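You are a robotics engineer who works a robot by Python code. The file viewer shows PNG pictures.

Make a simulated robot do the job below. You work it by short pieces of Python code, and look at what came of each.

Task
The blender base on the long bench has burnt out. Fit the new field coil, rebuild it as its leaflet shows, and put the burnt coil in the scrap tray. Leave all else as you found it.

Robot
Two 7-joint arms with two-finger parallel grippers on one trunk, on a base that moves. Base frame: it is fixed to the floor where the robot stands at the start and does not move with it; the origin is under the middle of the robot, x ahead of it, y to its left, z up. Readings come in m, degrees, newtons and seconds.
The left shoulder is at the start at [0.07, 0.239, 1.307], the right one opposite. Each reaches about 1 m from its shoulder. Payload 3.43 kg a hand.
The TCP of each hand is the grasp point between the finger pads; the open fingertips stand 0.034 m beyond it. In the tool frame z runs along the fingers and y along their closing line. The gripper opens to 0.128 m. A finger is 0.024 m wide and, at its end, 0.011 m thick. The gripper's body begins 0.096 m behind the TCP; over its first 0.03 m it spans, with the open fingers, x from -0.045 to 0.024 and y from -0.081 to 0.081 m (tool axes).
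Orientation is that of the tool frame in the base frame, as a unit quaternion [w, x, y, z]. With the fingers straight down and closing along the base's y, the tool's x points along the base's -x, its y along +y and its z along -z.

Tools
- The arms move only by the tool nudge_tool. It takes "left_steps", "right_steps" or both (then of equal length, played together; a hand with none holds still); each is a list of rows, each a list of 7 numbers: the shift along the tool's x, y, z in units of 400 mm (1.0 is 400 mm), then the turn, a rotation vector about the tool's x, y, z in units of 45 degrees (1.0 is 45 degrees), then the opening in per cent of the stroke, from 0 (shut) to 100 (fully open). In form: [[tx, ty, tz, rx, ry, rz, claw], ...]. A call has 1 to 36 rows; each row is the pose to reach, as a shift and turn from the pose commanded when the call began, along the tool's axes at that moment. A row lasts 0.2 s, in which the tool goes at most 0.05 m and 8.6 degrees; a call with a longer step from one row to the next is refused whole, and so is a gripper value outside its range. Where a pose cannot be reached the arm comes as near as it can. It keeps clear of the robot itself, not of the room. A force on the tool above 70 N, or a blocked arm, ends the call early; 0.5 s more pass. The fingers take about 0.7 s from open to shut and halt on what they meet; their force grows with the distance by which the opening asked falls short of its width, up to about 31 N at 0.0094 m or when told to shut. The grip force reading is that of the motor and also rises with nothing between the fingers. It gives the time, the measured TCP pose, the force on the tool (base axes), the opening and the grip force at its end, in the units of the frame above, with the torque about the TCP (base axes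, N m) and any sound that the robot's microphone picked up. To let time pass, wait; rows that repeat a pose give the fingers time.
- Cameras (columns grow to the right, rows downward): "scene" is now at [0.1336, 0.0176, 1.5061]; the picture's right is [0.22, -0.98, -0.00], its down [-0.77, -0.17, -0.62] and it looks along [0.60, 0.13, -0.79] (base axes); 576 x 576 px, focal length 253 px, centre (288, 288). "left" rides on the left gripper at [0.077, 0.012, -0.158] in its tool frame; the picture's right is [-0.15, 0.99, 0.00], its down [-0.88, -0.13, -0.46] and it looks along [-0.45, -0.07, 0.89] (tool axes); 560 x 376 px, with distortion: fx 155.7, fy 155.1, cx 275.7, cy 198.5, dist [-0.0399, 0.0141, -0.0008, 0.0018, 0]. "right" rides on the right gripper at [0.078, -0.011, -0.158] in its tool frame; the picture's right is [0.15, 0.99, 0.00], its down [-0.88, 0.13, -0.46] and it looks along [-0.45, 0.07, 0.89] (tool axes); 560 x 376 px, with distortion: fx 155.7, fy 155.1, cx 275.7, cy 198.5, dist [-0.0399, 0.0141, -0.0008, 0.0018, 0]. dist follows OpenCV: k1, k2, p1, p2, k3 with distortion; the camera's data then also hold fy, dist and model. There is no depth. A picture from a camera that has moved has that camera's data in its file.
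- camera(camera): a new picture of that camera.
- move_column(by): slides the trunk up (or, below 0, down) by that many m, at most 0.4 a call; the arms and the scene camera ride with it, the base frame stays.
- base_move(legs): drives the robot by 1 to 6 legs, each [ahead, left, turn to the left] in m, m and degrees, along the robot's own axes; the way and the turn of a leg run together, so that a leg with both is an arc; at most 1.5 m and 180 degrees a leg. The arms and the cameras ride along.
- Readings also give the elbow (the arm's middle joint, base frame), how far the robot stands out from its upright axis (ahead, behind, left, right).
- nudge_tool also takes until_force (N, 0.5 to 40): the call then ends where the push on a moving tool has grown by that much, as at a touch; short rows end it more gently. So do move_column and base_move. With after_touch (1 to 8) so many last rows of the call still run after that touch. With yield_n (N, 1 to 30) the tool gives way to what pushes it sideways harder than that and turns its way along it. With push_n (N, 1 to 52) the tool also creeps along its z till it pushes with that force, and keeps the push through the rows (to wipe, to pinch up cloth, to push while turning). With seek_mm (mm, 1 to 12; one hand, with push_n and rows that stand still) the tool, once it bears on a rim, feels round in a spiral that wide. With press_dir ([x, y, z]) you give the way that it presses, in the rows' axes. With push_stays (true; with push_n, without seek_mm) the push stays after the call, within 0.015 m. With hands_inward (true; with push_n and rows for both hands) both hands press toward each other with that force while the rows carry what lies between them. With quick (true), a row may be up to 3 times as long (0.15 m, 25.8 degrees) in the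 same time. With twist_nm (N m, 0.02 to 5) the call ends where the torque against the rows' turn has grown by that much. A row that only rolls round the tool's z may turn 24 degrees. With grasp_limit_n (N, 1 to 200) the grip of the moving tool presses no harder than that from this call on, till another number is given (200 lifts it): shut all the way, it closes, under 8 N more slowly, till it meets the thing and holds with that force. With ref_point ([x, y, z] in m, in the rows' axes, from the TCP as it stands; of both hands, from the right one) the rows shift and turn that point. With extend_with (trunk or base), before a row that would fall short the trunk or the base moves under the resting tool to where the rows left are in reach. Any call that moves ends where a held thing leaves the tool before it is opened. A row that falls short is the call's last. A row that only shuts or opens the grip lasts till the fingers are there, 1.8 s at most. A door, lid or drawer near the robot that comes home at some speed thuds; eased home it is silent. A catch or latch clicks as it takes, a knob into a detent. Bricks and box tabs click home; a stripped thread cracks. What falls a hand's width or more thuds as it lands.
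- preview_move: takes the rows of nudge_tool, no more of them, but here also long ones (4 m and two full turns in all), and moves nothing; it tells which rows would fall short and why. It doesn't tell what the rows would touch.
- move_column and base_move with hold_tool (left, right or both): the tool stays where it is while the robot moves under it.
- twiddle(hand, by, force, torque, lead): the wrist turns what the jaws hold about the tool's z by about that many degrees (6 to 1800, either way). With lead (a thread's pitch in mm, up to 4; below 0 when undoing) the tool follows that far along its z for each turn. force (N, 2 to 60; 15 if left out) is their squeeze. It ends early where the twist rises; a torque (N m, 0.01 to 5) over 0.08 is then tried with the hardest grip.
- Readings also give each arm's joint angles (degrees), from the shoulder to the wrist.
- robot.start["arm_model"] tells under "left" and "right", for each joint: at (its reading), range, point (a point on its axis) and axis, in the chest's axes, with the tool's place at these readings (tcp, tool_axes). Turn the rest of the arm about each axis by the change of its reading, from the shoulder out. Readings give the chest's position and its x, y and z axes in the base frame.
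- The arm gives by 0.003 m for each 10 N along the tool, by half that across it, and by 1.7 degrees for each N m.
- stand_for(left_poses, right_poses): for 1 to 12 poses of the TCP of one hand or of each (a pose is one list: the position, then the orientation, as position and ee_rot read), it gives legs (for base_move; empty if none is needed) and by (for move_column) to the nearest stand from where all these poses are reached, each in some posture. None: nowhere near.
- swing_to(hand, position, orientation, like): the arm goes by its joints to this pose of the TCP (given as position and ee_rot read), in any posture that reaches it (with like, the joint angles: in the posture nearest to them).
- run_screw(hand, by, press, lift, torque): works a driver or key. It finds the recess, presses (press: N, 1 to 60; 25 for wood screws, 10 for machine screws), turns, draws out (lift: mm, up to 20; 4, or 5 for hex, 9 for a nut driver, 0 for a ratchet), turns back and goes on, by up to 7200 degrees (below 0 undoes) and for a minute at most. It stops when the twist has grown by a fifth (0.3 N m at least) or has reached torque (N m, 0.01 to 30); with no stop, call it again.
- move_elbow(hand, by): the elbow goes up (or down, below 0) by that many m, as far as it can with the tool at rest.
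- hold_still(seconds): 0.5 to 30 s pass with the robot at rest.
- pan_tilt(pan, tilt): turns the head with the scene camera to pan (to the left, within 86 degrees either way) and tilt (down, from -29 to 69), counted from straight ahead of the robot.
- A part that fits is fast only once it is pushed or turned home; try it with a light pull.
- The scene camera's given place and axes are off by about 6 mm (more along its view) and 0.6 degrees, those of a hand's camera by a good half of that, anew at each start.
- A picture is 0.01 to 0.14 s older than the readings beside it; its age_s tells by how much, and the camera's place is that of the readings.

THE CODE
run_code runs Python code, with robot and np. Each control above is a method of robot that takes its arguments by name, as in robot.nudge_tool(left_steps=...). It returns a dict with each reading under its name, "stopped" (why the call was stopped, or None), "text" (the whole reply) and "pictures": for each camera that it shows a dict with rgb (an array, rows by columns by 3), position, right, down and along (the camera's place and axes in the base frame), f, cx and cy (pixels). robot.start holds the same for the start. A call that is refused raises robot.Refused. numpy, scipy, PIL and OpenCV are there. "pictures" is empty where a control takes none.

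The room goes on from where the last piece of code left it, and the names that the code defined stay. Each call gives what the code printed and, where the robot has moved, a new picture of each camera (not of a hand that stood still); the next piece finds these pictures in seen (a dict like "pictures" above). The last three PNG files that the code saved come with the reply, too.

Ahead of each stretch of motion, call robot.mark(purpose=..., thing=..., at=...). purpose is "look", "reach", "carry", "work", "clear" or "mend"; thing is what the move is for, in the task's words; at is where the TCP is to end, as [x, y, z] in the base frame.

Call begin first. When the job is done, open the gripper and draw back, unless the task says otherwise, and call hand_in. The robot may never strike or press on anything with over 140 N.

Request:
begin()

```text
The code runs in /workdir/runs/start0.
clock: 0.0
left_position: [0.5051, 0.2928, 1.0195]
left_ee_rot: [0.0, 0.0, 1.0, 0.0]
left_ft_force: [-0.3, -0.3, 0.4]
left_wrist_torque: [-0.02, 0.01, 0.01]
left_gripper_width: 0.1281
left_grasp_force: 0.1
left_joint angles: [53.1, 50.5, -49.3, 121.9, 75.3, -110.2, 60.5]
left_elbow: [0.3143, 0.5545, 1.1505]
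right_position: [0.6866, -0.226, 0.9776]
right_ee_rot: [0.0, -0.001, 1.0, 0.001]
right_ft_force: [0.1, -1.3, -0.1]
right_wrist_torque: [0.03, 0.01, 0.0]
right_gripper_width: 0.128
right_grasp_force: 0.2
right_joint angles: [82.8, 34.8, -92.2, 83.3, -95.3, 82.9, -131.0]
right_elbow: [0.4353, -0.4577, 1.2617]
trunk travel left (down, up): [-0.788, 0.152]
robot x, y, heading: [0.0004, -0.003, 0.4]
stands out: [0.741, 0.299, 0.639, 0.532]
chest position: [0.0047, -0.0006, 1.3076]
chest axes: [[1.0, 0.0, -0.0042], [0.0, 1.0, -0.0004], [0.0042, 0.0004, 1.0]]
head pan, tilt: [12.4, 51.7]
at 0 s; pictures: scene, right, left
```

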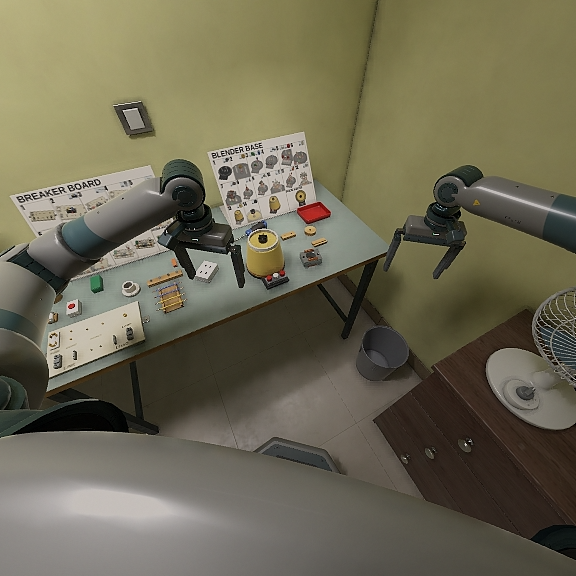

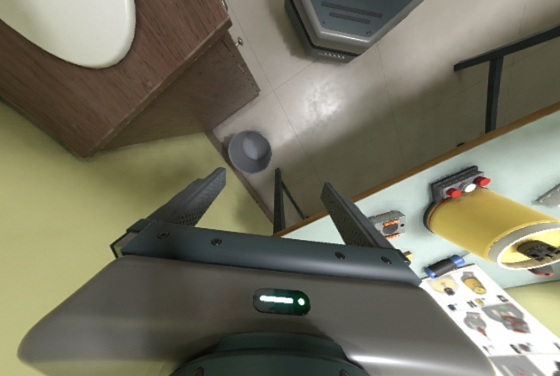

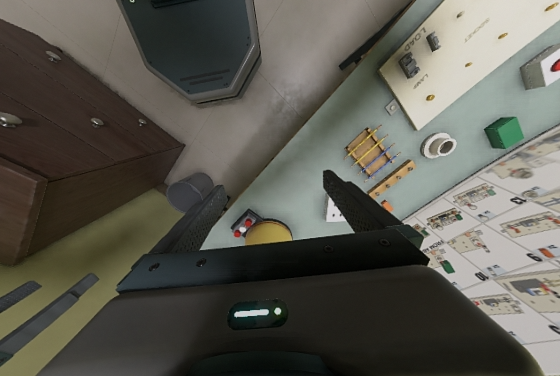

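```python
from PIL import Image
import numpy as np
print(robot.start.keys())
for k,v in robot.start['pictures'].items():
    print(k,{a:b for a,b in v.items() if a!='rgb'})
print(robot.start['arm_model'])
def crop(rgb,box,scale,name):
    im=Image.fromarray(rgb).crop(box)
    im=im.resize((int(im.width*scale),int(im.height*scale)),Image.LANCZOS); im.save(name)
s=robot.start['pictures']['scene']['rgb']
crop(s,(190,120,350,300),6,'a.png')
crop(s,(0,150,250,400),4,'b.png')
```

```text
dict_keys(['stopped', 'text', 'clock', 'left_position', 'left_ee_rot', 'left_ft_force', 'left_wrist_torque', 'left_gripper_width', 'left_grasp_force', 'left_joint angles', 'left_elbow', 'right_position', 'right_ee_rot', 'right_ft_force', 'right_wrist_torque', 'right_gripper_width', 'right_grasp_force', 'right_joint angles', 'right_elbow', 'trunk travel left (down, up)', 'robot x, y, heading', 'stands out', 'chest position', 'chest axes', 'head pan, tilt', 'pictures', 'arm_model'])
scene {'position': array([0.1336, 0.0176, 1.5061]), 'right': array([ 2.153e-01, -9.765e-01, -5.000e-04]), 'down': array([-0.7686, -0.1691, -0.617 ]), 'along': array([ 0.6024,  0.1333, -0.787 ]), 'f': 252.7, 'cx': 288.0, 'cy': 288.0, 'age_s': 0.095}
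right {'position': array([ 0.6087, -0.2381,  1.1349]), 'right': array([-1.474e-01,  9.891e-01,  1.000e-04]), 'down': array([0.8802, 0.1312, 0.456 ]), 'along': array([ 0.451 ,  0.0673, -0.89  ]), 'f': 155.7, 'cx': 275.7, 'cy': 198.5, 'fy': 155.1, 'dist': array([-0.0399,  0.0141, -0.0008,  0.0018,  0.    ]), 'model': 'radial', 'age_s': 0.095}
left {'position': array([0.4267, 0.3038, 1.1776]), 'right': array([ 1.468e-01,  9.892e-01, -8.000e-04]), 'down': array([ 0.8802, -0.1303,  0.4563]), 'along': array([ 0.4512, -0.0676, -0.8898]), 'f': 155.7, 'cx': 275.7, 'cy': 198.5, 'fy': 155.1, 'dist': array([-0.0399,  0.0141, -0.0008,  0.0018,  0.    ]), 'model': 'radial', 'age_s': 0.105}
{'left': {'at': [53.06, 50.5, -49.28, 121.92, 75.34, -110.15, 60.55], 'range': [[-66.0, 170.0], [-23.0, 147.0], [-147.0, 147.0], [2.0, 144.0], [-164.0, 164.0], [-115.0, 115.0], [-172.0, 172.0]], 'point': [[0.0644, 0.1628, 0.0007], [0.0644, 0.2389, 0.0007], [0.13, 0.3381, -0.0481], [0.311, 0.5538, -0.1563], [0.3894, 0.4788, -0.1264], [0.4945, 0.2918, -0.0467], [0.4949, 0.2918, -0.1017]], 'axis': [[0.0, -1.0, -0.0004], [0.5975, -0.0003, 0.8018], [-0.5101, -0.7717, 0.3798], [-0.0493, -0.4146, -0.9087], [-0.4592, 0.8174, -0.348], [-0.8706, -0.492, -0.0068], [-0.0077, -0.0001, 1.0]], 'slides': [False, False, False, False, False, False, False], 'tcp': [0.4963, 0.2918, -0.2827], 'tool_axes': [[-1.0, -0.0003, -0.0077], [-0.0003, 1.0, 0.0001], [0.0077, 0.0001, -1.0]]}, 'right': {'at': [82.84, 34.8, -92.23, 83.3, -95.31, 82.92, -131.02], 'range': [[-66.0, 170.0], [-23.0, 147.0], [-147.0, 147.0], [2.0, 144.0], [-164.0, 164.0], [-115.0, 115.0], [-172.0, 172.0]], 'point': [[0.0644, -0.1638, 0.0006], [0.0644, -0.2399, 0.0005], [0.1692, -0.3133, -0.0122], [0.432, -0.4576, -0.0454], [0.5266, -0.3986, -0.0609], [0.676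, -0.2273, -0.0879], [0.6764, -0.2273, -0.1429]], 'axis': [[0.0, -1.0, -0.0004], [-0.1205, 0.0004, -0.9927], [0.8152, -0.5706, -0.0992], [0.1424, 0.0316, 0.9893], [0.6527, 0.7484, -0.1178], [-0.7541, 0.6567, -0.0059], [0.008, 0.0002, -1.0]], 'slides': [False, False, False, False, False, False, False], 'tcp': [0.6779, -0.2273, -0.3239], 'tool_axes': [[-1.0, 0.0005, -0.008], [0.0005, 1.0, 0.0002], [0.008, 0.0002, -1.0]]}}
at 0 s; pictures: a.png, b.png
```

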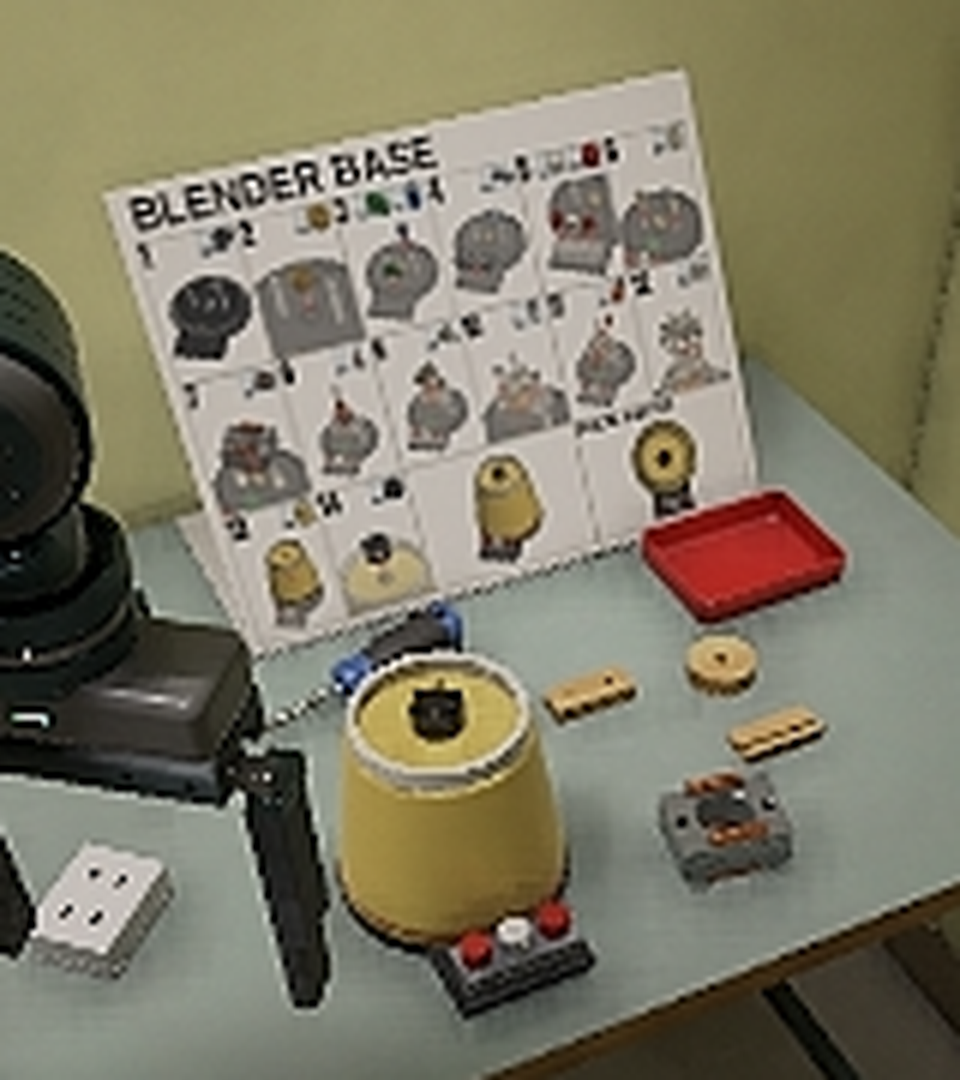

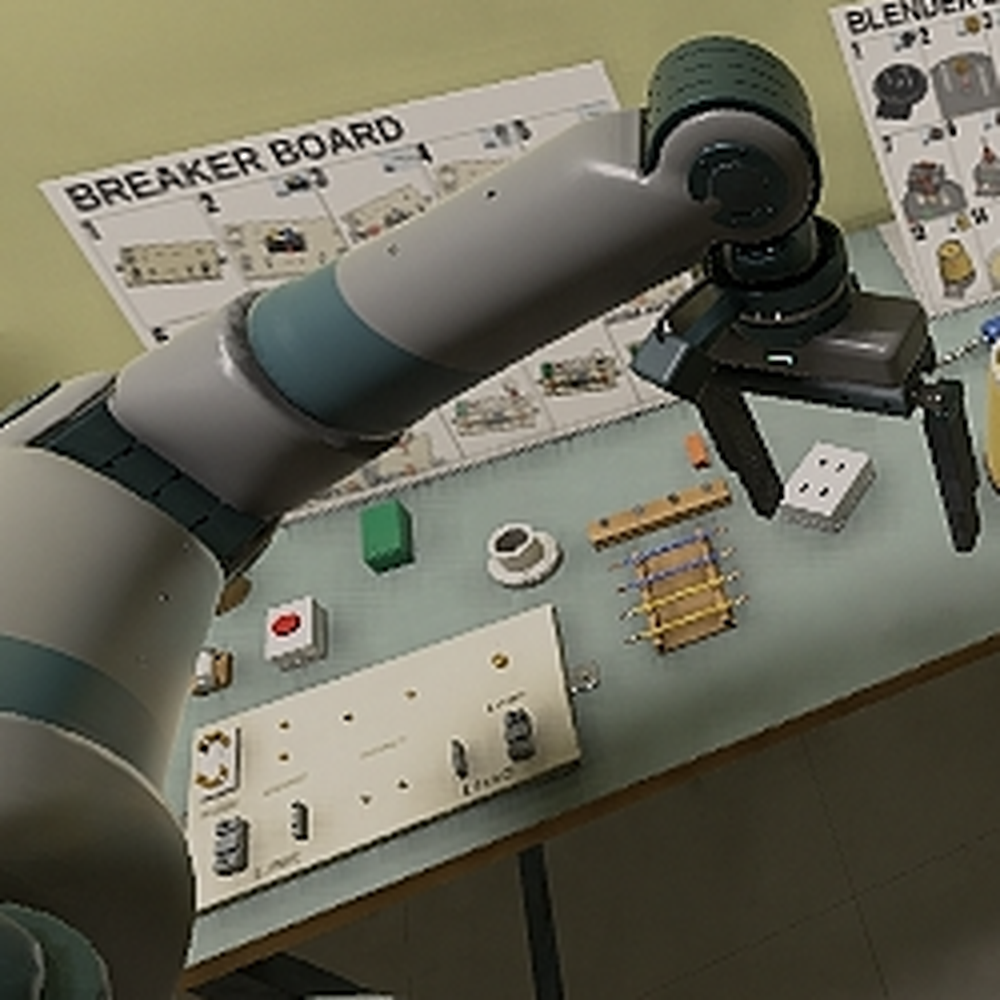

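```python
import cv2
from scipy.spatial.transform import Rotation as Rot
np.set_printoptions(precision=4,suppress=True,linewidth=150)
def ray(p,u,v):
    if 'dist' in p:
        K=np.array([[p['f'],0,p['cx']],[0,p['fy'],p['cy']],[0,0,1.]])
        x,y=cv2.undistortPointsIter(np.array([[[u,v]]],float),K,np.array(p['dist']),None,None,(3,100,1e-9))[0,0]
    else:
        x,y=(u-p['cx'])/p['f'],(v-p['cy'])/p['f']
    d=x*np.array(p['right'])+y*np.array(p['down'])+np.array(p['along'])
    return np.array(p['position']),d/np.linalg.norm(d)
def onz(p,u,v,z):
    o,d=ray(p,u,v); return o+d*(z-o[2])/d[2]
def proj(p,X):
    X=np.atleast_2d(X)-np.array(p['position'])
    c=np.stack([X@p['right'],X@p['down'],X@p['along']],1)
    x=c[:,0]/c[:,2];y=c[:,1]/c[:,2]
    if 'dist' in p:
        k1,k2,p1,p2,k3=p['dist'];r2=x*x+y*y
        q=1+k1*r2+k2*r2**2+k3*r2**3
        x,y=x*q+2*p1*x*y+p2*(r2+2*x*x),y*q+p1*(r2+2*y*y)+2*p2*x*y
    return np.stack([p['f']*x+p['cx'],p.get('fy',p['f'])*y+p['cy']],1)
def tri(obs):
    A=np.zeros((3,3));b=np.zeros(3);rs=[]
    for p,u,v in obs:
        o,d=ray(p,u,v);M=np.eye(3)-np.outer(d,d);A+=M;b+=M@o;rs.append((o,M))
    X=np.linalg.solve(A,b)
    return X,[float(np.round(np.linalg.norm(M@(X-o)),4)) for o,M in rs]
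P0=robot.start['pictures']
S,Rr,L=P0['scene'],P0['right'],P0['left']
print('white button',tri([(S,275.6,275.3),(Rr,469,187),(L,243,228)]))
print('coupler',tri([(S,263,238),(Rr,540,250)]))
print('coil',tri([(S,311,255),(Rr,388,222)]))
print('green',tri([(S,96,282),(L,507,131)]))
print('holder',tri([(S,129,285),(L,445,147)]))
crop(Rr['rgb'],(340,130,560,376),4,'a.png')
crop(L['rgb'],(200,0,560,376),3,'b.png')
```

```text
white button (array([0.6742, 0.1792, 0.8458]), [0.0082, 0.0048, 0.0035])
coupler (array([0.7462, 0.2383, 0.9415]), [0.0068, 0.0068])
coil (array([0.8006, 0.0751, 0.8337]), [0.0151, 0.0151])
green (array([0.5161, 0.7541, 0.8509]), [0.0069, 0.0069])
holder (array([0.5215, 0.627 , 0.868 ]), [0.0032, 0.0032])
at 0 s; pictures: a.png, b.png
```

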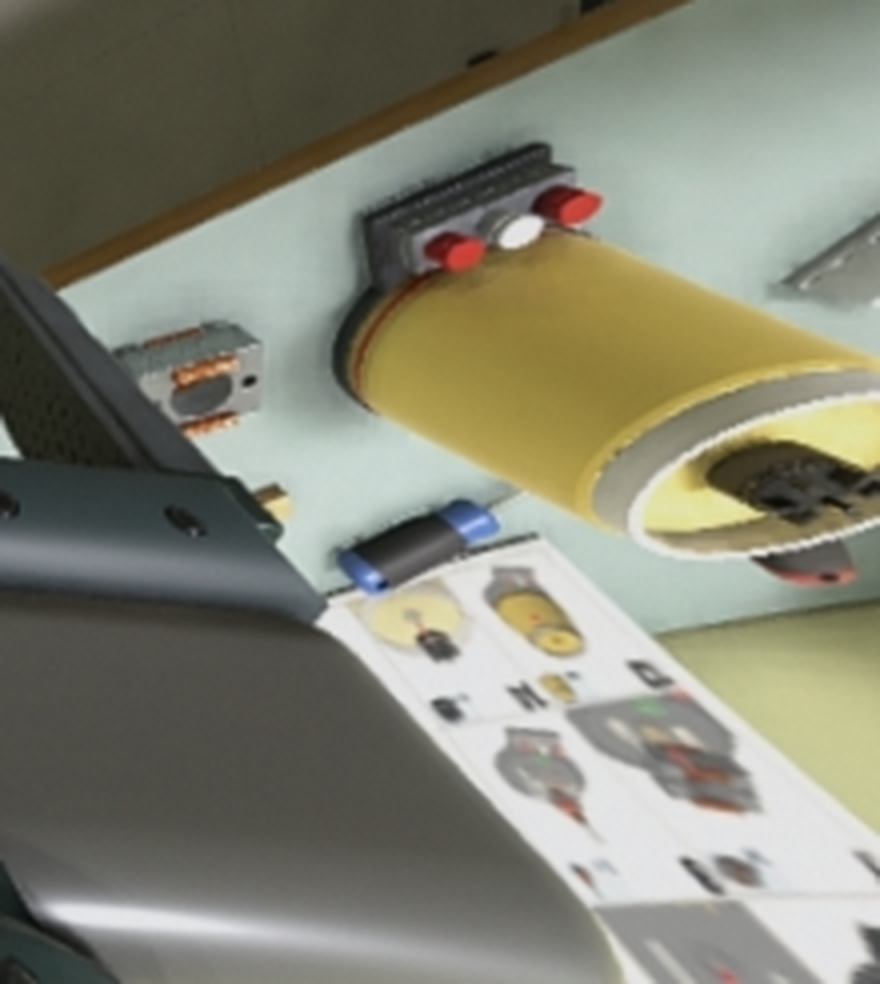

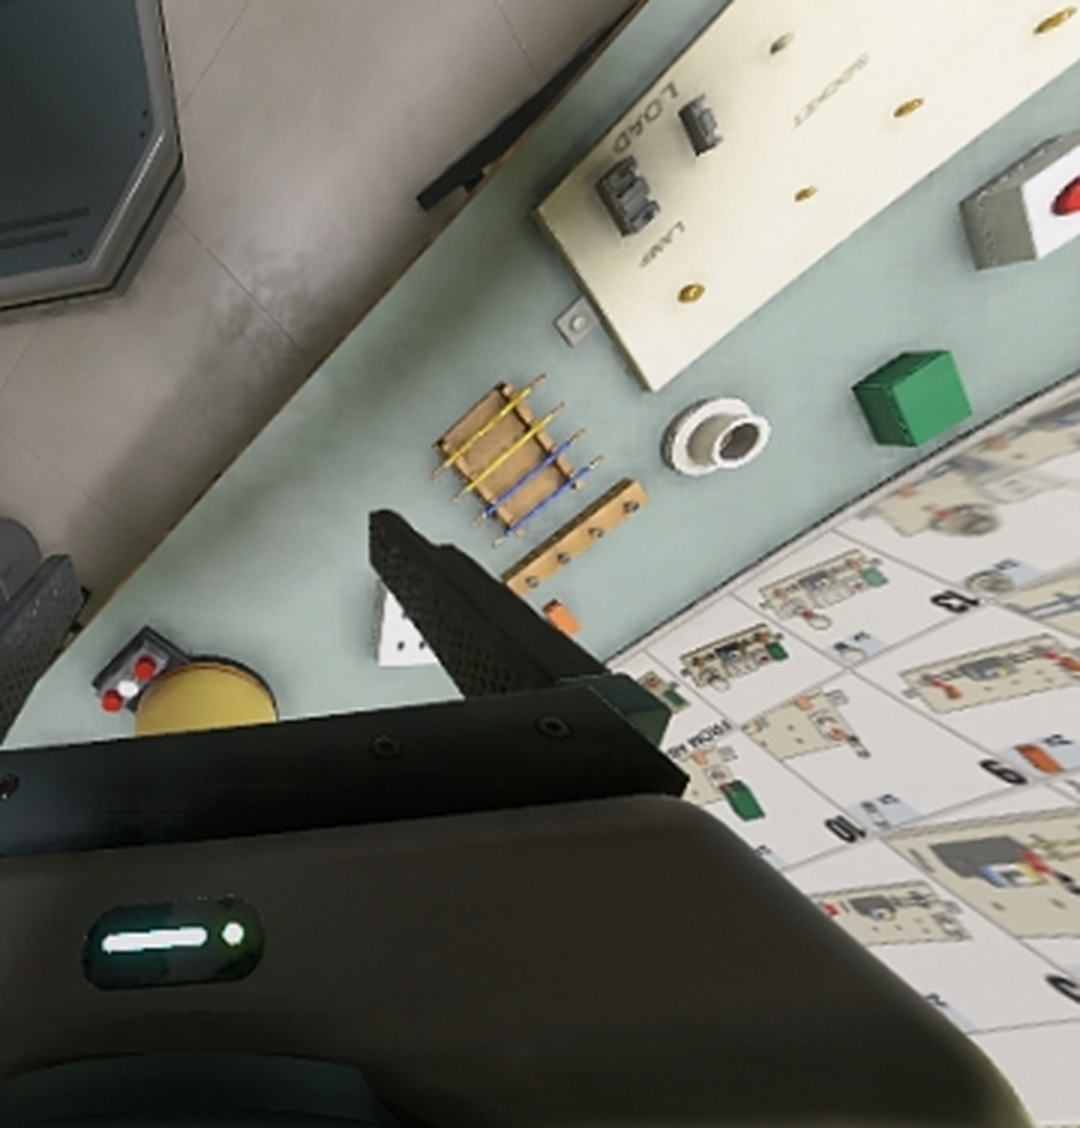

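```python
z=0.815
for n,uv in dict(edgeL=(50,391),edgeM=(200,330),edgeR=(388,252),backR=(316,181),leafBL=(232,229),leafBR=(316,205),tray=(314,213),coil=(311,259),puck=(310,232),b1=(288,237),b2=(319,243),blender=(266,266),driver=(256,228),backL=(219,207)).items():
    print(n,onz(S,*uv,z))
for n,uv in dict(e1=(350,203),e2=(510,130),e3=(275,237)).items(): print(n,onz(Rr,*uv,z))
for n,uv in dict(e1=(414,0),e2=(300,125),e3=(225,213)).items(): print(n,onz(L,*uv,z))
print('cab corner top',tri([(S,435,367),(Rr,226,17)]))
print('cab floor',onz(S,373,420,0),onz(Rr,260,93,0),onz(L,185,145,0))
print('bin',onz(S,378,365,0))
print('leg',onz(S,344,340,0),onz(S,157,431,0),onz(Rr,455,68,0))
print('base front',onz(S,275,438,.25),onz(S,327,449,.25))
crop(S['rgb'],(288,150,576,576),2.5,'a.png')
```

```text
edgeL [0.1911 0.6728 0.815 ]
edgeM [0.4442 0.3636 0.815 ]
edgeR [ 0.9213 -0.2088  0.815 ]
backR [1.3845 0.1447 0.815 ]
leafBL [0.9229 0.436  0.815 ]
leafBR [1.1727 0.113  0.815 ]
tray [1.1093 0.1126 0.815 ]
coil [0.8189 0.0792 0.815 ]
puck [0.9747 0.1087 0.815 ]
b1 [0.9238 0.1923 0.815 ]
b2 [0.915  0.0621 0.815 ]
blender [0.7468 0.2372 0.815 ]
driver [0.9512 0.3382 0.815 ]
backL [1.0604 0.5504 0.815 ]
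e1 [ 0.7569 -0.0388  0.815 ]
e2 [0.5615 0.2022 0.815 ]
e3 [ 0.8851 -0.1988  0.815 ]
e1 [0.2914 0.5445 0.815 ]
e2 [0.4444 0.3528 0.815 ]
e3 [0.6348 0.1307 0.815 ]
cab corner top (array([ 0.4816, -0.3322,  0.8061]), [0.0014, 0.0014])
cab floor [ 0.5047 -0.3672  0.    ] [ 0.4754 -0.3563  0.    ] [ 0.4889 -0.3799  0.    ]
bin [ 0.8207 -0.3932 -0.    ]
leg [ 0.9442 -0.1767 -0.    ] [0.2076 0.7387 0.    ] [0.1896 0.7462 0.    ]
base front [0.2807 0.1082 0.25  ] [ 0.2889 -0.1156  0.25  ]
at 0 s; pictures: a.png
```

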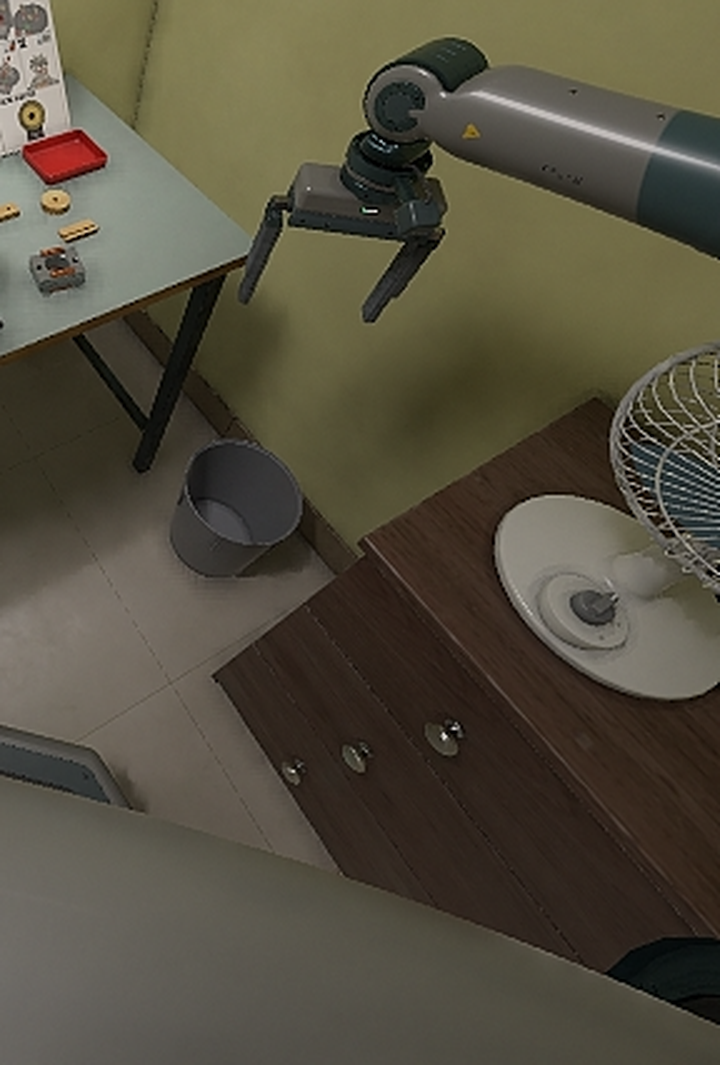

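```python
import time
th=np.radians(39.6)
Nn=np.array([np.cos(th),np.sin(th),0]);Tt=np.array([-np.sin(th),np.cos(th),0]);Zz=np.array([0,0,1.])
RB=np.stack([Nn,Tt,Zz],1)
def B(X): return np.asarray(X)@RB
def W(X): return np.asarray(X)@RB.T
for uv in [(247,93),(196,102),(146,65),(258,55),(117,0),(252,0)]:
    print(uv,onz(L,*uv,0.25),onz(L,*uv,0.15))
print('knobs',B(tri([(S,405,458),(L,142,122)])[0]),B(tri([(S,430,452),(L,97,121)])[0]),B(tri([(S,465,445),(L,8,120)])[0]))
print('fan base',B(onz(S,530,392,0.83)))
print('wall',B(onz(Rr,205,131,0)),B(onz(Rr,272,222,0)),B(onz(S,370,318,0)))
print('leaflet top', B(tri([(S,231.5,223),(Rr,475,265)])[0]))
for uv in [(207,152),(304,132)]:
    o,d=ray(S,*uv);o=B(o);d=B(d)
    for t in (-0.253,-0.661): print(uv,o+d*(t-o[1])/d[1])
crop(Rr['rgb'],(480,220,560,300),10,'a.png')
```

```text
(247, 93) [0.2845 0.1777 0.25  ] [0.2692 0.1641 0.15  ]
(196, 102) [ 0.2812 -0.0923  0.25  ] [ 0.2655 -0.135   0.15  ]
(146, 65) [ 0.1004 -0.273   0.25  ] [ 0.0652 -0.3352  0.15  ]
(258, 55) [0.1463 0.2609 0.25  ] [0.1161 0.2563 0.15  ]
(117, 0) [-0.096  -0.2742  0.25  ] [-0.1524 -0.3365  0.15  ]
(252, 0) [-0.0262  0.2699  0.25  ] [-0.075   0.2663  0.15  ]
knobs [-0.0275 -0.5433  0.2374] [-0.0276 -0.5389  0.4785] [-0.0299 -0.5443  0.6896]
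fan base [-0.0002 -0.7112  0.83  ]
wall [ 0.1253 -1.0163  0.    ] [ 0.9998 -1.022   0.    ] [ 0.6706 -0.9945  0.    ]
leaflet top [ 0.9937 -0.2533  0.8203]
(207, 152) [ 1.1397 -0.253   1.0711]
(207, 152) [ 3.4462 -0.661   0.0928]
(304, 132) [ 0.4229 -0.253   1.3744]
(304, 132) [ 1.1172 -0.661   1.0783]
at 0 s; pictures: a.png
```

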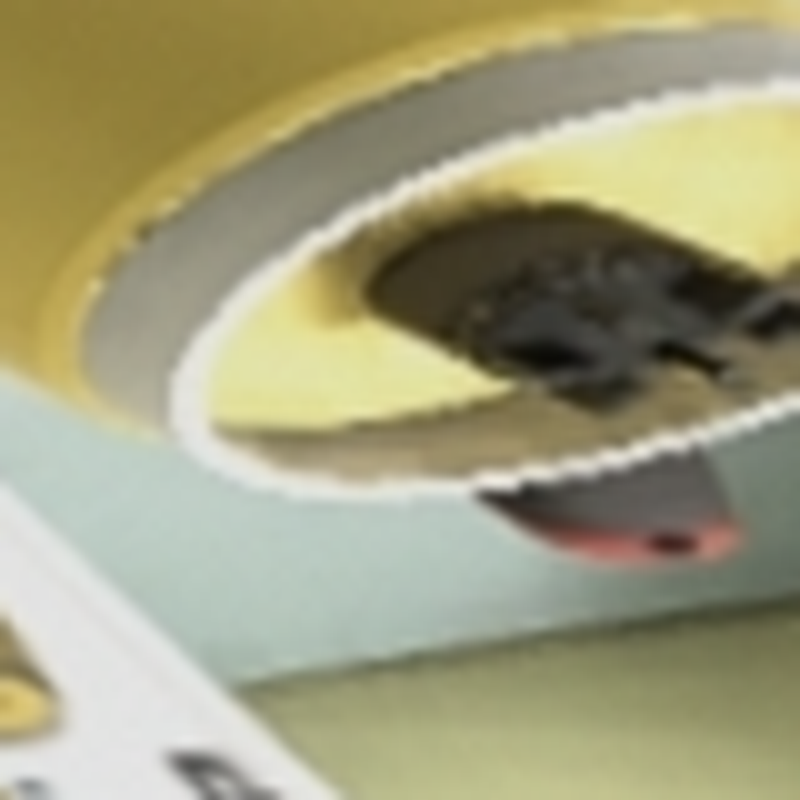

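```python
LOG=[]
def st(r,h=('left','right')):
    global R_
    R_=r
    print('t',r['clock'],'stopped',r['stopped'])
    for k in h:
        print(k,'B',B(r[k+'_position']),'q',r[k+'_ee_rot'],'F',B(r[k+'_ft_force']).round(1),'T',B(r[k+'_wrist_torque']).round(2),'w',r[k+'_gripper_width'],'g',r[k+'_grasp_force'],'J',r[k+'_joint angles'])
    return r
robot.mark(purpose='reach',thing='blender base',at=list(W([0.927,-0.451,0.978])))
r=robot.base_move(legs=[[0.309,-0.129,39.2]])
print(r['text'])
print(B([*r['robot x, y, heading'][:2],0]))
```

```text
clock: 3.2
left_position: [0.5319, 0.5327, 1.0203]
left_ee_rot: [-0.001, -0.34, 0.941, -0.001]
left_ft_force: [0.3, -0.3, -1.7]
left_wrist_torque: [-0.03, 0.0, 0.01]
left_gripper_width: 0.1281
left_grasp_force: 0.0
left_joint angles: [53.1, 50.5, -49.3, 121.9, 75.4, -110.2, 60.5]
left_elbow: [0.2226, 0.6155, 1.1482]
right_position: [1.0032, 0.2494, 0.978]
right_ee_rot: [0.0, -0.339, 0.941, -0.002]
right_ft_force: [-0.7, -0.4, 0.4]
right_wrist_torque: [0.02, 0.01, -0.02]
right_gripper_width: 0.128
right_grasp_force: 0.1
right_joint angles: [82.8, 34.7, -92.2, 83.2, -95.3, 83.0, -131.0]
right_elbow: [0.9583, -0.0872, 1.2597]
trunk travel left (down, up): [-0.788, 0.152]
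robot x, y, heading: [0.3303, -0.0144, 39.8]
stands out: [0.741, 0.299, 0.639, 0.532]
chest position: [0.3348, -0.01, 1.3072]
chest axes: [[0.7697, 0.6385, -0.0039], [-0.6385, 0.7697, -0.0004], [0.0028, 0.0028, 1.0]]
head pan, tilt: [12.4, 51.7]
[ 0.2453 -0.2216  0.    ]
at 3 s; pictures: scene, right, left
```

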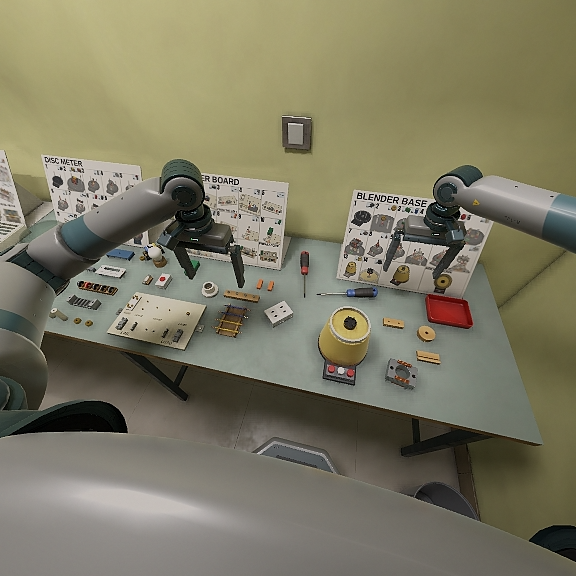

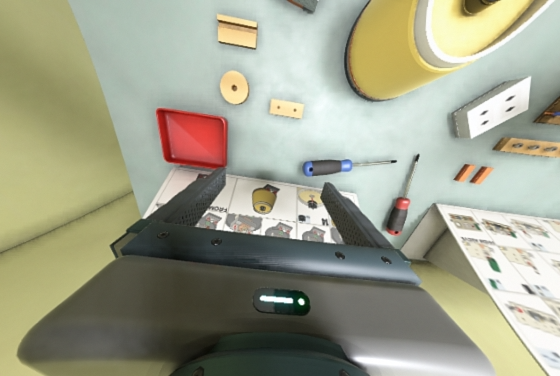

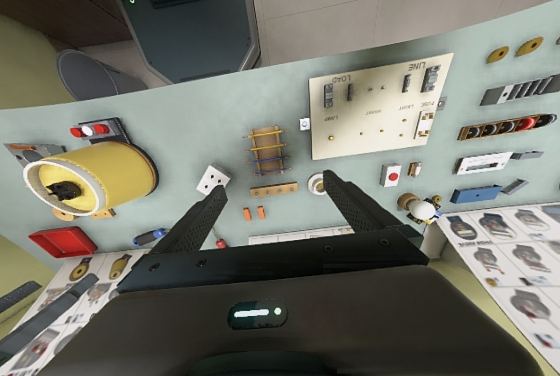

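```python
P1=dict(seen)
crop(P1['scene']['rgb'],(280,180,500,400),5,'a.png')
crop(P1['right']['rgb'],(140,0,440,250),4,'b.png')
crop(P1['left']['rgb'],(0,100,240,300),5,'c.png')
S1,R1,L1=P1['scene'],P1['right'],P1['left']
for n,o in dict(puck=[(S1,426.5,332),(R1,234,88),(S,310,230)],white=[(S1,341,370),(L1,87,130),(Rr,469,187),(S,275.6,275.3)],coup=[(S1,349.5,321),(L1,58,190),(S,263,238)],tipblue=[(S1,317,294),(R1,398,160)],tipred=[(S1,304.5,298),(R1,418,153)]).items():
    X,e=tri(o);print(n,B(X),e)
```

```text
puck [ 0.819  -0.5318  0.8306] [0.0047, 0.0013, 0.0036]
white [ 0.6369 -0.2905  0.8481] [0.0081, 0.0043, 0.0086, 0.005]
coup [ 0.7242 -0.2864  0.9543] [0.0075, 0.0055, 0.005]
tipblue [ 0.8949 -0.1919  0.8183] [0.0066, 0.0066]
tipred [ 0.8749 -0.1526  0.8116] [0.0059, 0.0059]
at 3 s; pictures: a.png, b.png, c.png
```

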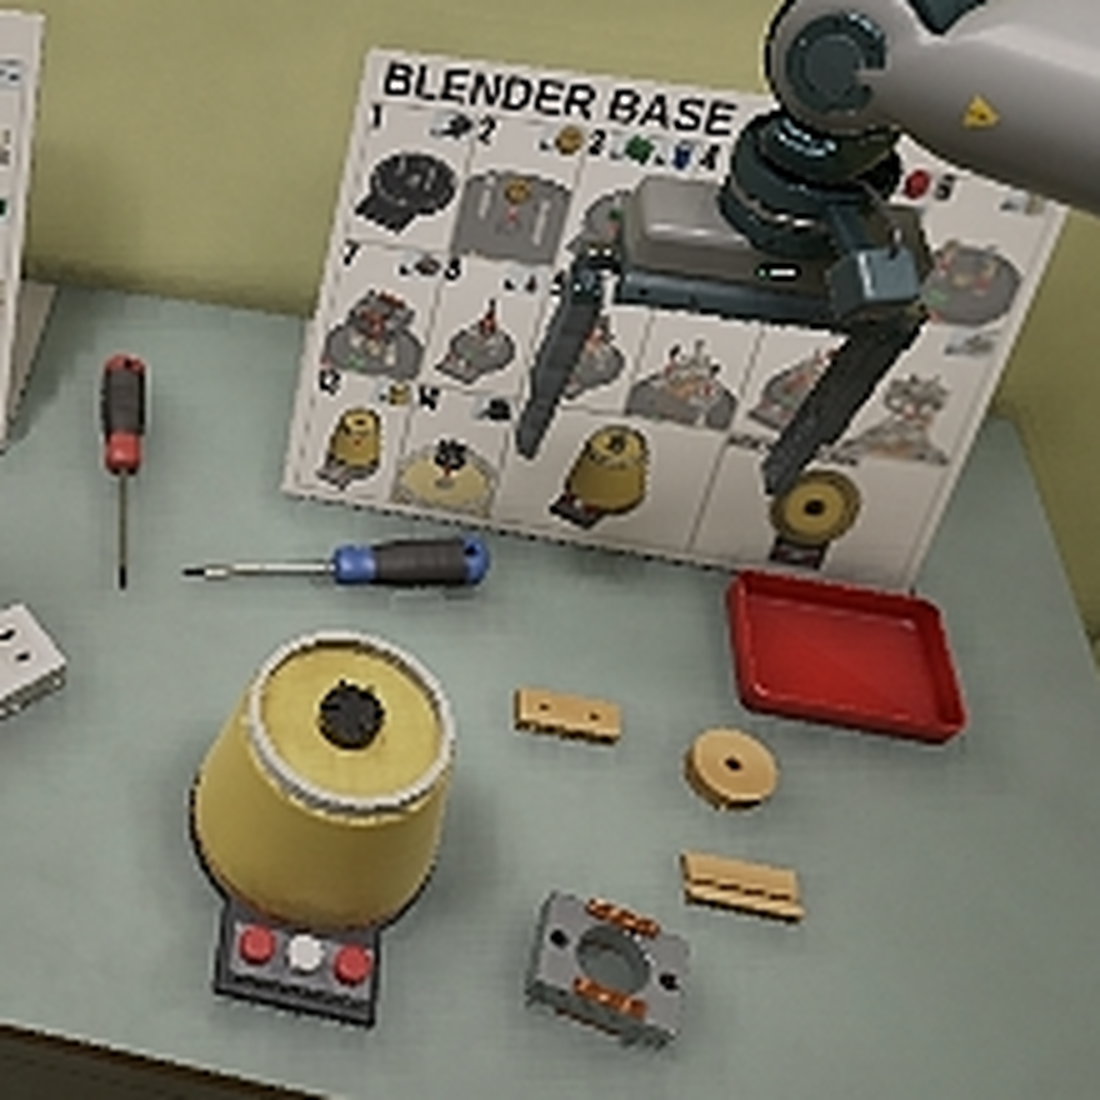

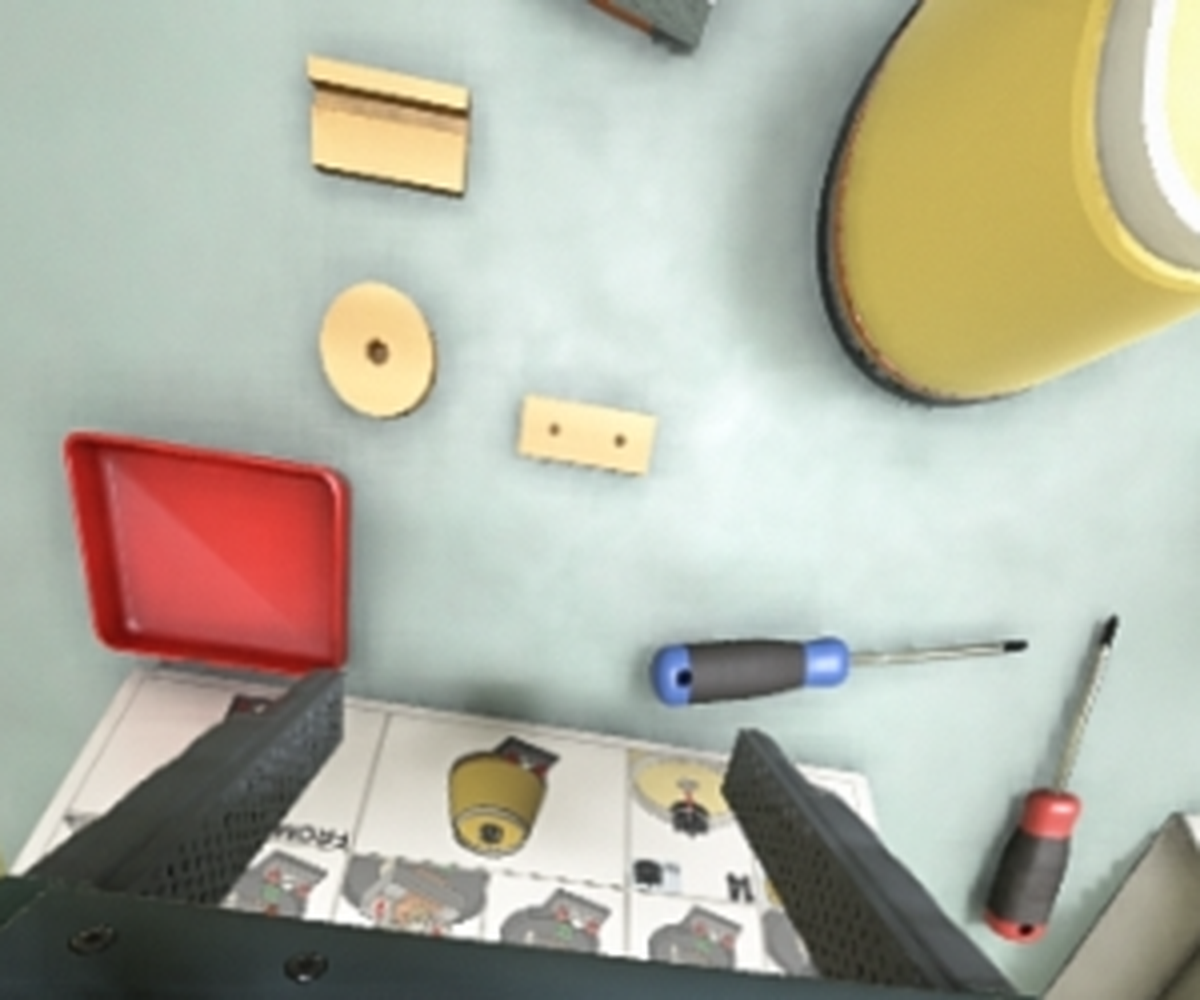

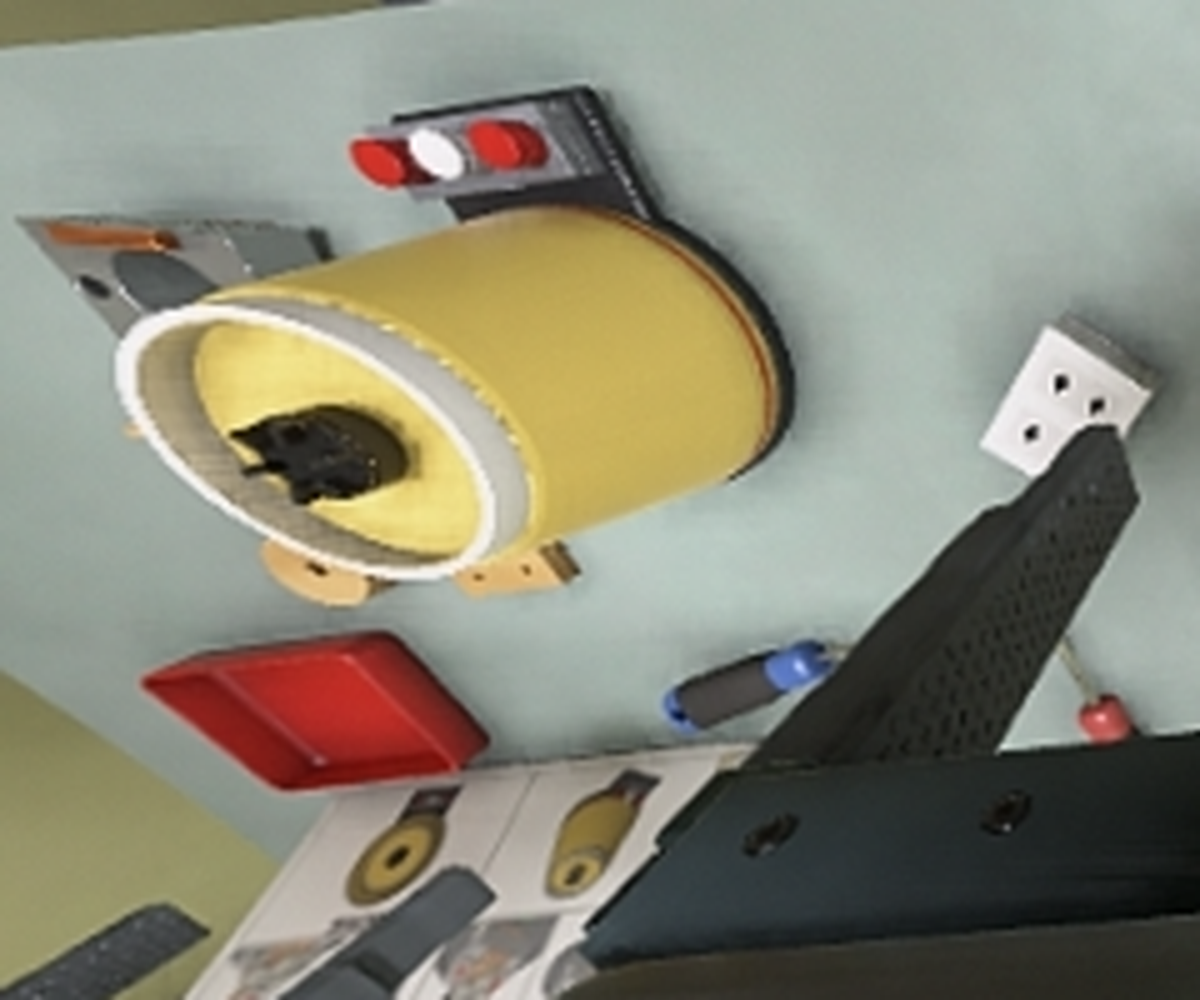

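```python
from scipy.spatial.transform import Slerp
RBr=Rot.from_matrix(RB)
def q2R(q): return Rot.from_quat([q[1],q[2],q[3],q[0]])
def R2q(R): x,y,z,w=R.as_quat(); return [w,x,y,z]
def pose(h,r=None):
    r=r or R_
    return B(r[h+'_position']),RBr.inv()*q2R(r[h+'_ee_rot'])
D0=Rot.from_matrix(np.diag([-1.,1,-1]))
def ori(yaw=0,fwd=0,left=0):
    # fingers down, turned by yaw about vertical, then leaned so that they point forward (+n) / left (+t)
    return Rot.from_rotvec(np.radians([left,-fwd,0]))*Rot.from_euler('z',yaw,degrees=True)*D0
CL={'left':100.,'right':100.}
def pc(w): return float(np.clip(w/0.128*100,0,100))
def plan(h,wps,v=0.045,wv=8.0,blend=0.03,ease=True,n=None,start=None):
    p0,R0=start or pose(h); c0=CL[h]
    Ps=[p0];Rs=[R0];Cs=[c0]
    for w in wps:
        Ps.append(np.array(w[0],float) if w[0] is not None else Ps[-1])
        Rs.append(w[1] if len(w)>1 and w[1] is not None else Rs[-1])
        Cs.append(w[2] if len(w)>2 and w[2] is not None else Cs[-1])
    Ps=np.array(Ps)
    seg=[max(np.linalg.norm(Ps[i+1]-Ps[i])/v,np.degrees((Rs[i].inv()*Rs[i+1]).magnitude())/wv,1e-3) for i in range(len(Ps)-1)]
    s=np.r_[0,np.cumsum(seg)];sl=Slerp(s,Rot.concatenate(Rs))
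    def at(u):
        p=np.array([np.interp(u,s,Ps[:,k]) for k in range(3)])
        for i in range(1,len(s)-1):   # rounded corners
            a,b=Ps[i]-Ps[i-1],Ps[i+1]-Ps[i]
            va,vb=a/seg[i-1],b/seg[i]
            m=max(np.linalg.norm(va),np.linalg.norm(vb),1e-6)
            d=min(blend/m,seg[i-1]/2,seg[i]/2)
            if d>1e-6 and abs(u-s[i])<d:
                k=(u-s[i]+d)/(2*d)
                p=(1-k)**2*(Ps[i]-va*d)+2*k*(1-k)*Ps[i]+k*k*(Ps[i]+vb*d)
        return p,sl(np.clip(u,0,s[-1])),float(np.interp(u,s,Cs))
    N=n or int(np.ceil(s[-1]))+(2 if ease and s[-1]>0.3 else 0)
    N=max(N,1)
    wgt=np.ones(N)
    if ease and N>=4: wgt[0]=0.5;wgt[-1]=0.3;wgt[-2]=0.7
    us=np.cumsum(wgt)/wgt.sum()*s[-1]
    return [at(u) for u in us]
def torows(h,pts,start=None):
    p0,R0=start or pose(h);rows=[];prev=np.zeros(3)
    for p,R,c in pts:
        rv=(R0.inv()*R).as_rotvec();a=np.linalg.norm(rv)
        if a>1e-6:
            alt=rv*(a-2*np.pi)/a
            if np.linalg.norm(alt-prev)<np.linalg.norm(rv-prev): rv=alt
        prev=rv
        rows.append([*map(float,R0.inv().apply(p-p0)/0.4),*map(float,np.degrees(rv)/45),float(np.clip(c,0,100))])
    return rows
PIC=[]
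def keep(r):
    for k,p in r.get('pictures',{}).items():
        p=dict(p);p['cam']=k
        if k!='scene': p['tcp']=pose(k,r)
        p['clock']=r['clock'];PIC.append(p)
def go(h,wps,hold=0,pk={},**kw):
    pts=plan(h,wps,**pk);pts+= [pts[-1]]*hold
    r=robot.nudge_tool(**{h+'_steps':torows(h,pts)},**kw);CL[h]=pts[-1][2]
    LOG.append(r);st(r,(h,));return r
def prev(h,wps,pk={}):
    pts=plan(h,wps,**pk);r=robot.preview_move(**{h+'_steps':torows(h,pts)});print(len(pts),'rows;',r['text']);return r
def mark(pu,thing,at): robot.mark(purpose=pu,thing=thing,at=[float(x) for x in W(at)])
R_=r
for n,o in dict(BL=[(S1,336.3,278.5),(S,231.5,229)],TL=[(S1,353.8,189.5),(S,207,152)],TR=[(S1,494,220.5),(S,304.3,131.7)],BR=[(S1,462.6,297.5),(R1,174,167)]).items():
    X,e=tri(o);print(n,B(X),e)
print(pose('right')[0],(pose('right')[1]*D0.inv()).as_euler('zyx',degrees=True))
look=(np.array([0.945,-0.455,0.895]),ori(-180,35))
prev('right',[([0.92,-0.46,0.96],ori(-90,12)),look])
```

```text
BL [ 0.9764 -0.2461  0.8269] [0.0017, 0.0017]
TL [ 1.1199 -0.2473  1.0816] [0.0028, 0.0028]
TR [ 0.9238 -0.5466  1.1616] [0.0016, 0.0016]
BR [ 0.9611 -0.6403  0.8526] [0.0036, 0.0036]
[ 0.932  -0.4473  0.978 ] [ 0.0238  0.0776 -0.2156]
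25 rows; every row is in reach
at 3 s; pictures: scene
```

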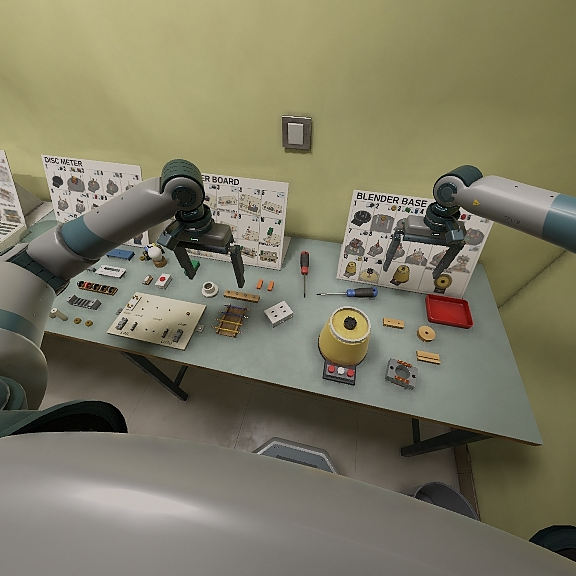

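```python
for p in (P0,P1): keep({'pictures':p,'clock':0,**{k:(robot.start if p is P0 else R_)[k] for k in ('left_position','left_ee_rot','right_position','right_ee_rot')}})
look=(np.array([0.938,-0.455,0.902]),ori(-180,35))
mark('look','leaflet',look[0])
r=go('right',[([0.92,-0.46,0.96],ori(-90,12)),look])
print(r['pictures'].keys())
```

```text
t 9.3 stopped None
right B [ 0.9385 -0.4539  0.9037] q [-0.102, 0.898, 0.323, 0.282] F [0.6 0.4 0.2] T [-0.02 -0.01 -0.02] w 0.128 g 0.0 J [53.7, 42.0, -71.3, 104.2, -147.8, 71.9, 62.9]
dict_keys([])
at 9 s; pictures: scene, right
```

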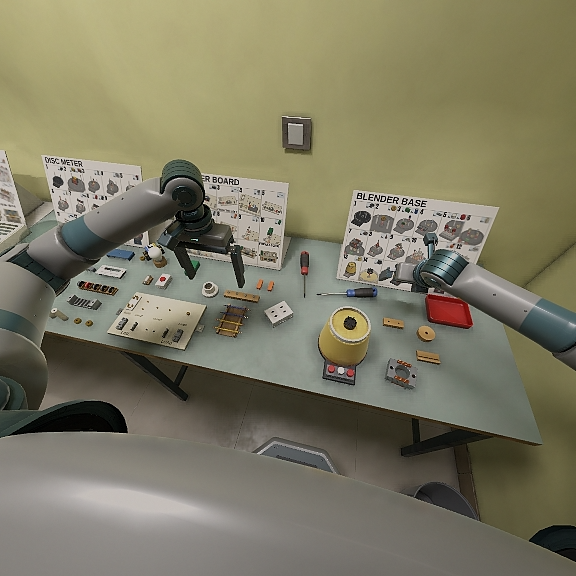

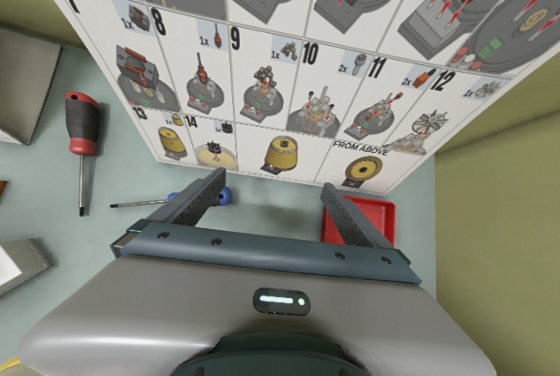

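```python
def snap(*cams):
    out=[]
    for c in cams:
        p=dict(seen[c]);p['cam']=c
        if c!='scene': p['tcp']=pose(c)
        p['clock']=R_['clock'];PIC.append(p);out.append(p)
    return out[0] if len(out)==1 else out
def rect(p,o,ex,ey,w,h,res,name=None):
    nx,ny=int(w/res),int(h/res)
    X=np.array(o)+np.arange(nx)[None,:,None]*res*np.array(ex)+np.arange(ny)[:,None,None]*res*np.array(ey)
    uv=proj(p,W(X.reshape(-1,3))).reshape(ny,nx,2).astype(np.float32)
    im=cv2.remap(p['rgb'],uv[...,0],uv[...,1],cv2.INTER_LANCZOS4)
    if name: Image.fromarray(im).save(name)
    return im
S2,R2=snap('scene','right')
dn=np.array([-0.144,0,-0.255]);dn/=np.linalg.norm(dn)
o=np.array([1.125,-0.24,1.08])
rect(R2,o+dn*0.09,[0,-1,0],dn,0.22,0.22,0.00018,'a.png')
rect(R2,o+dn*0.09+[0,-0.2,0],[0,-1,0],dn,0.23,0.22,0.00018,'b.png');
```

```text
at 9 s; pictures: a.png, b.png
```

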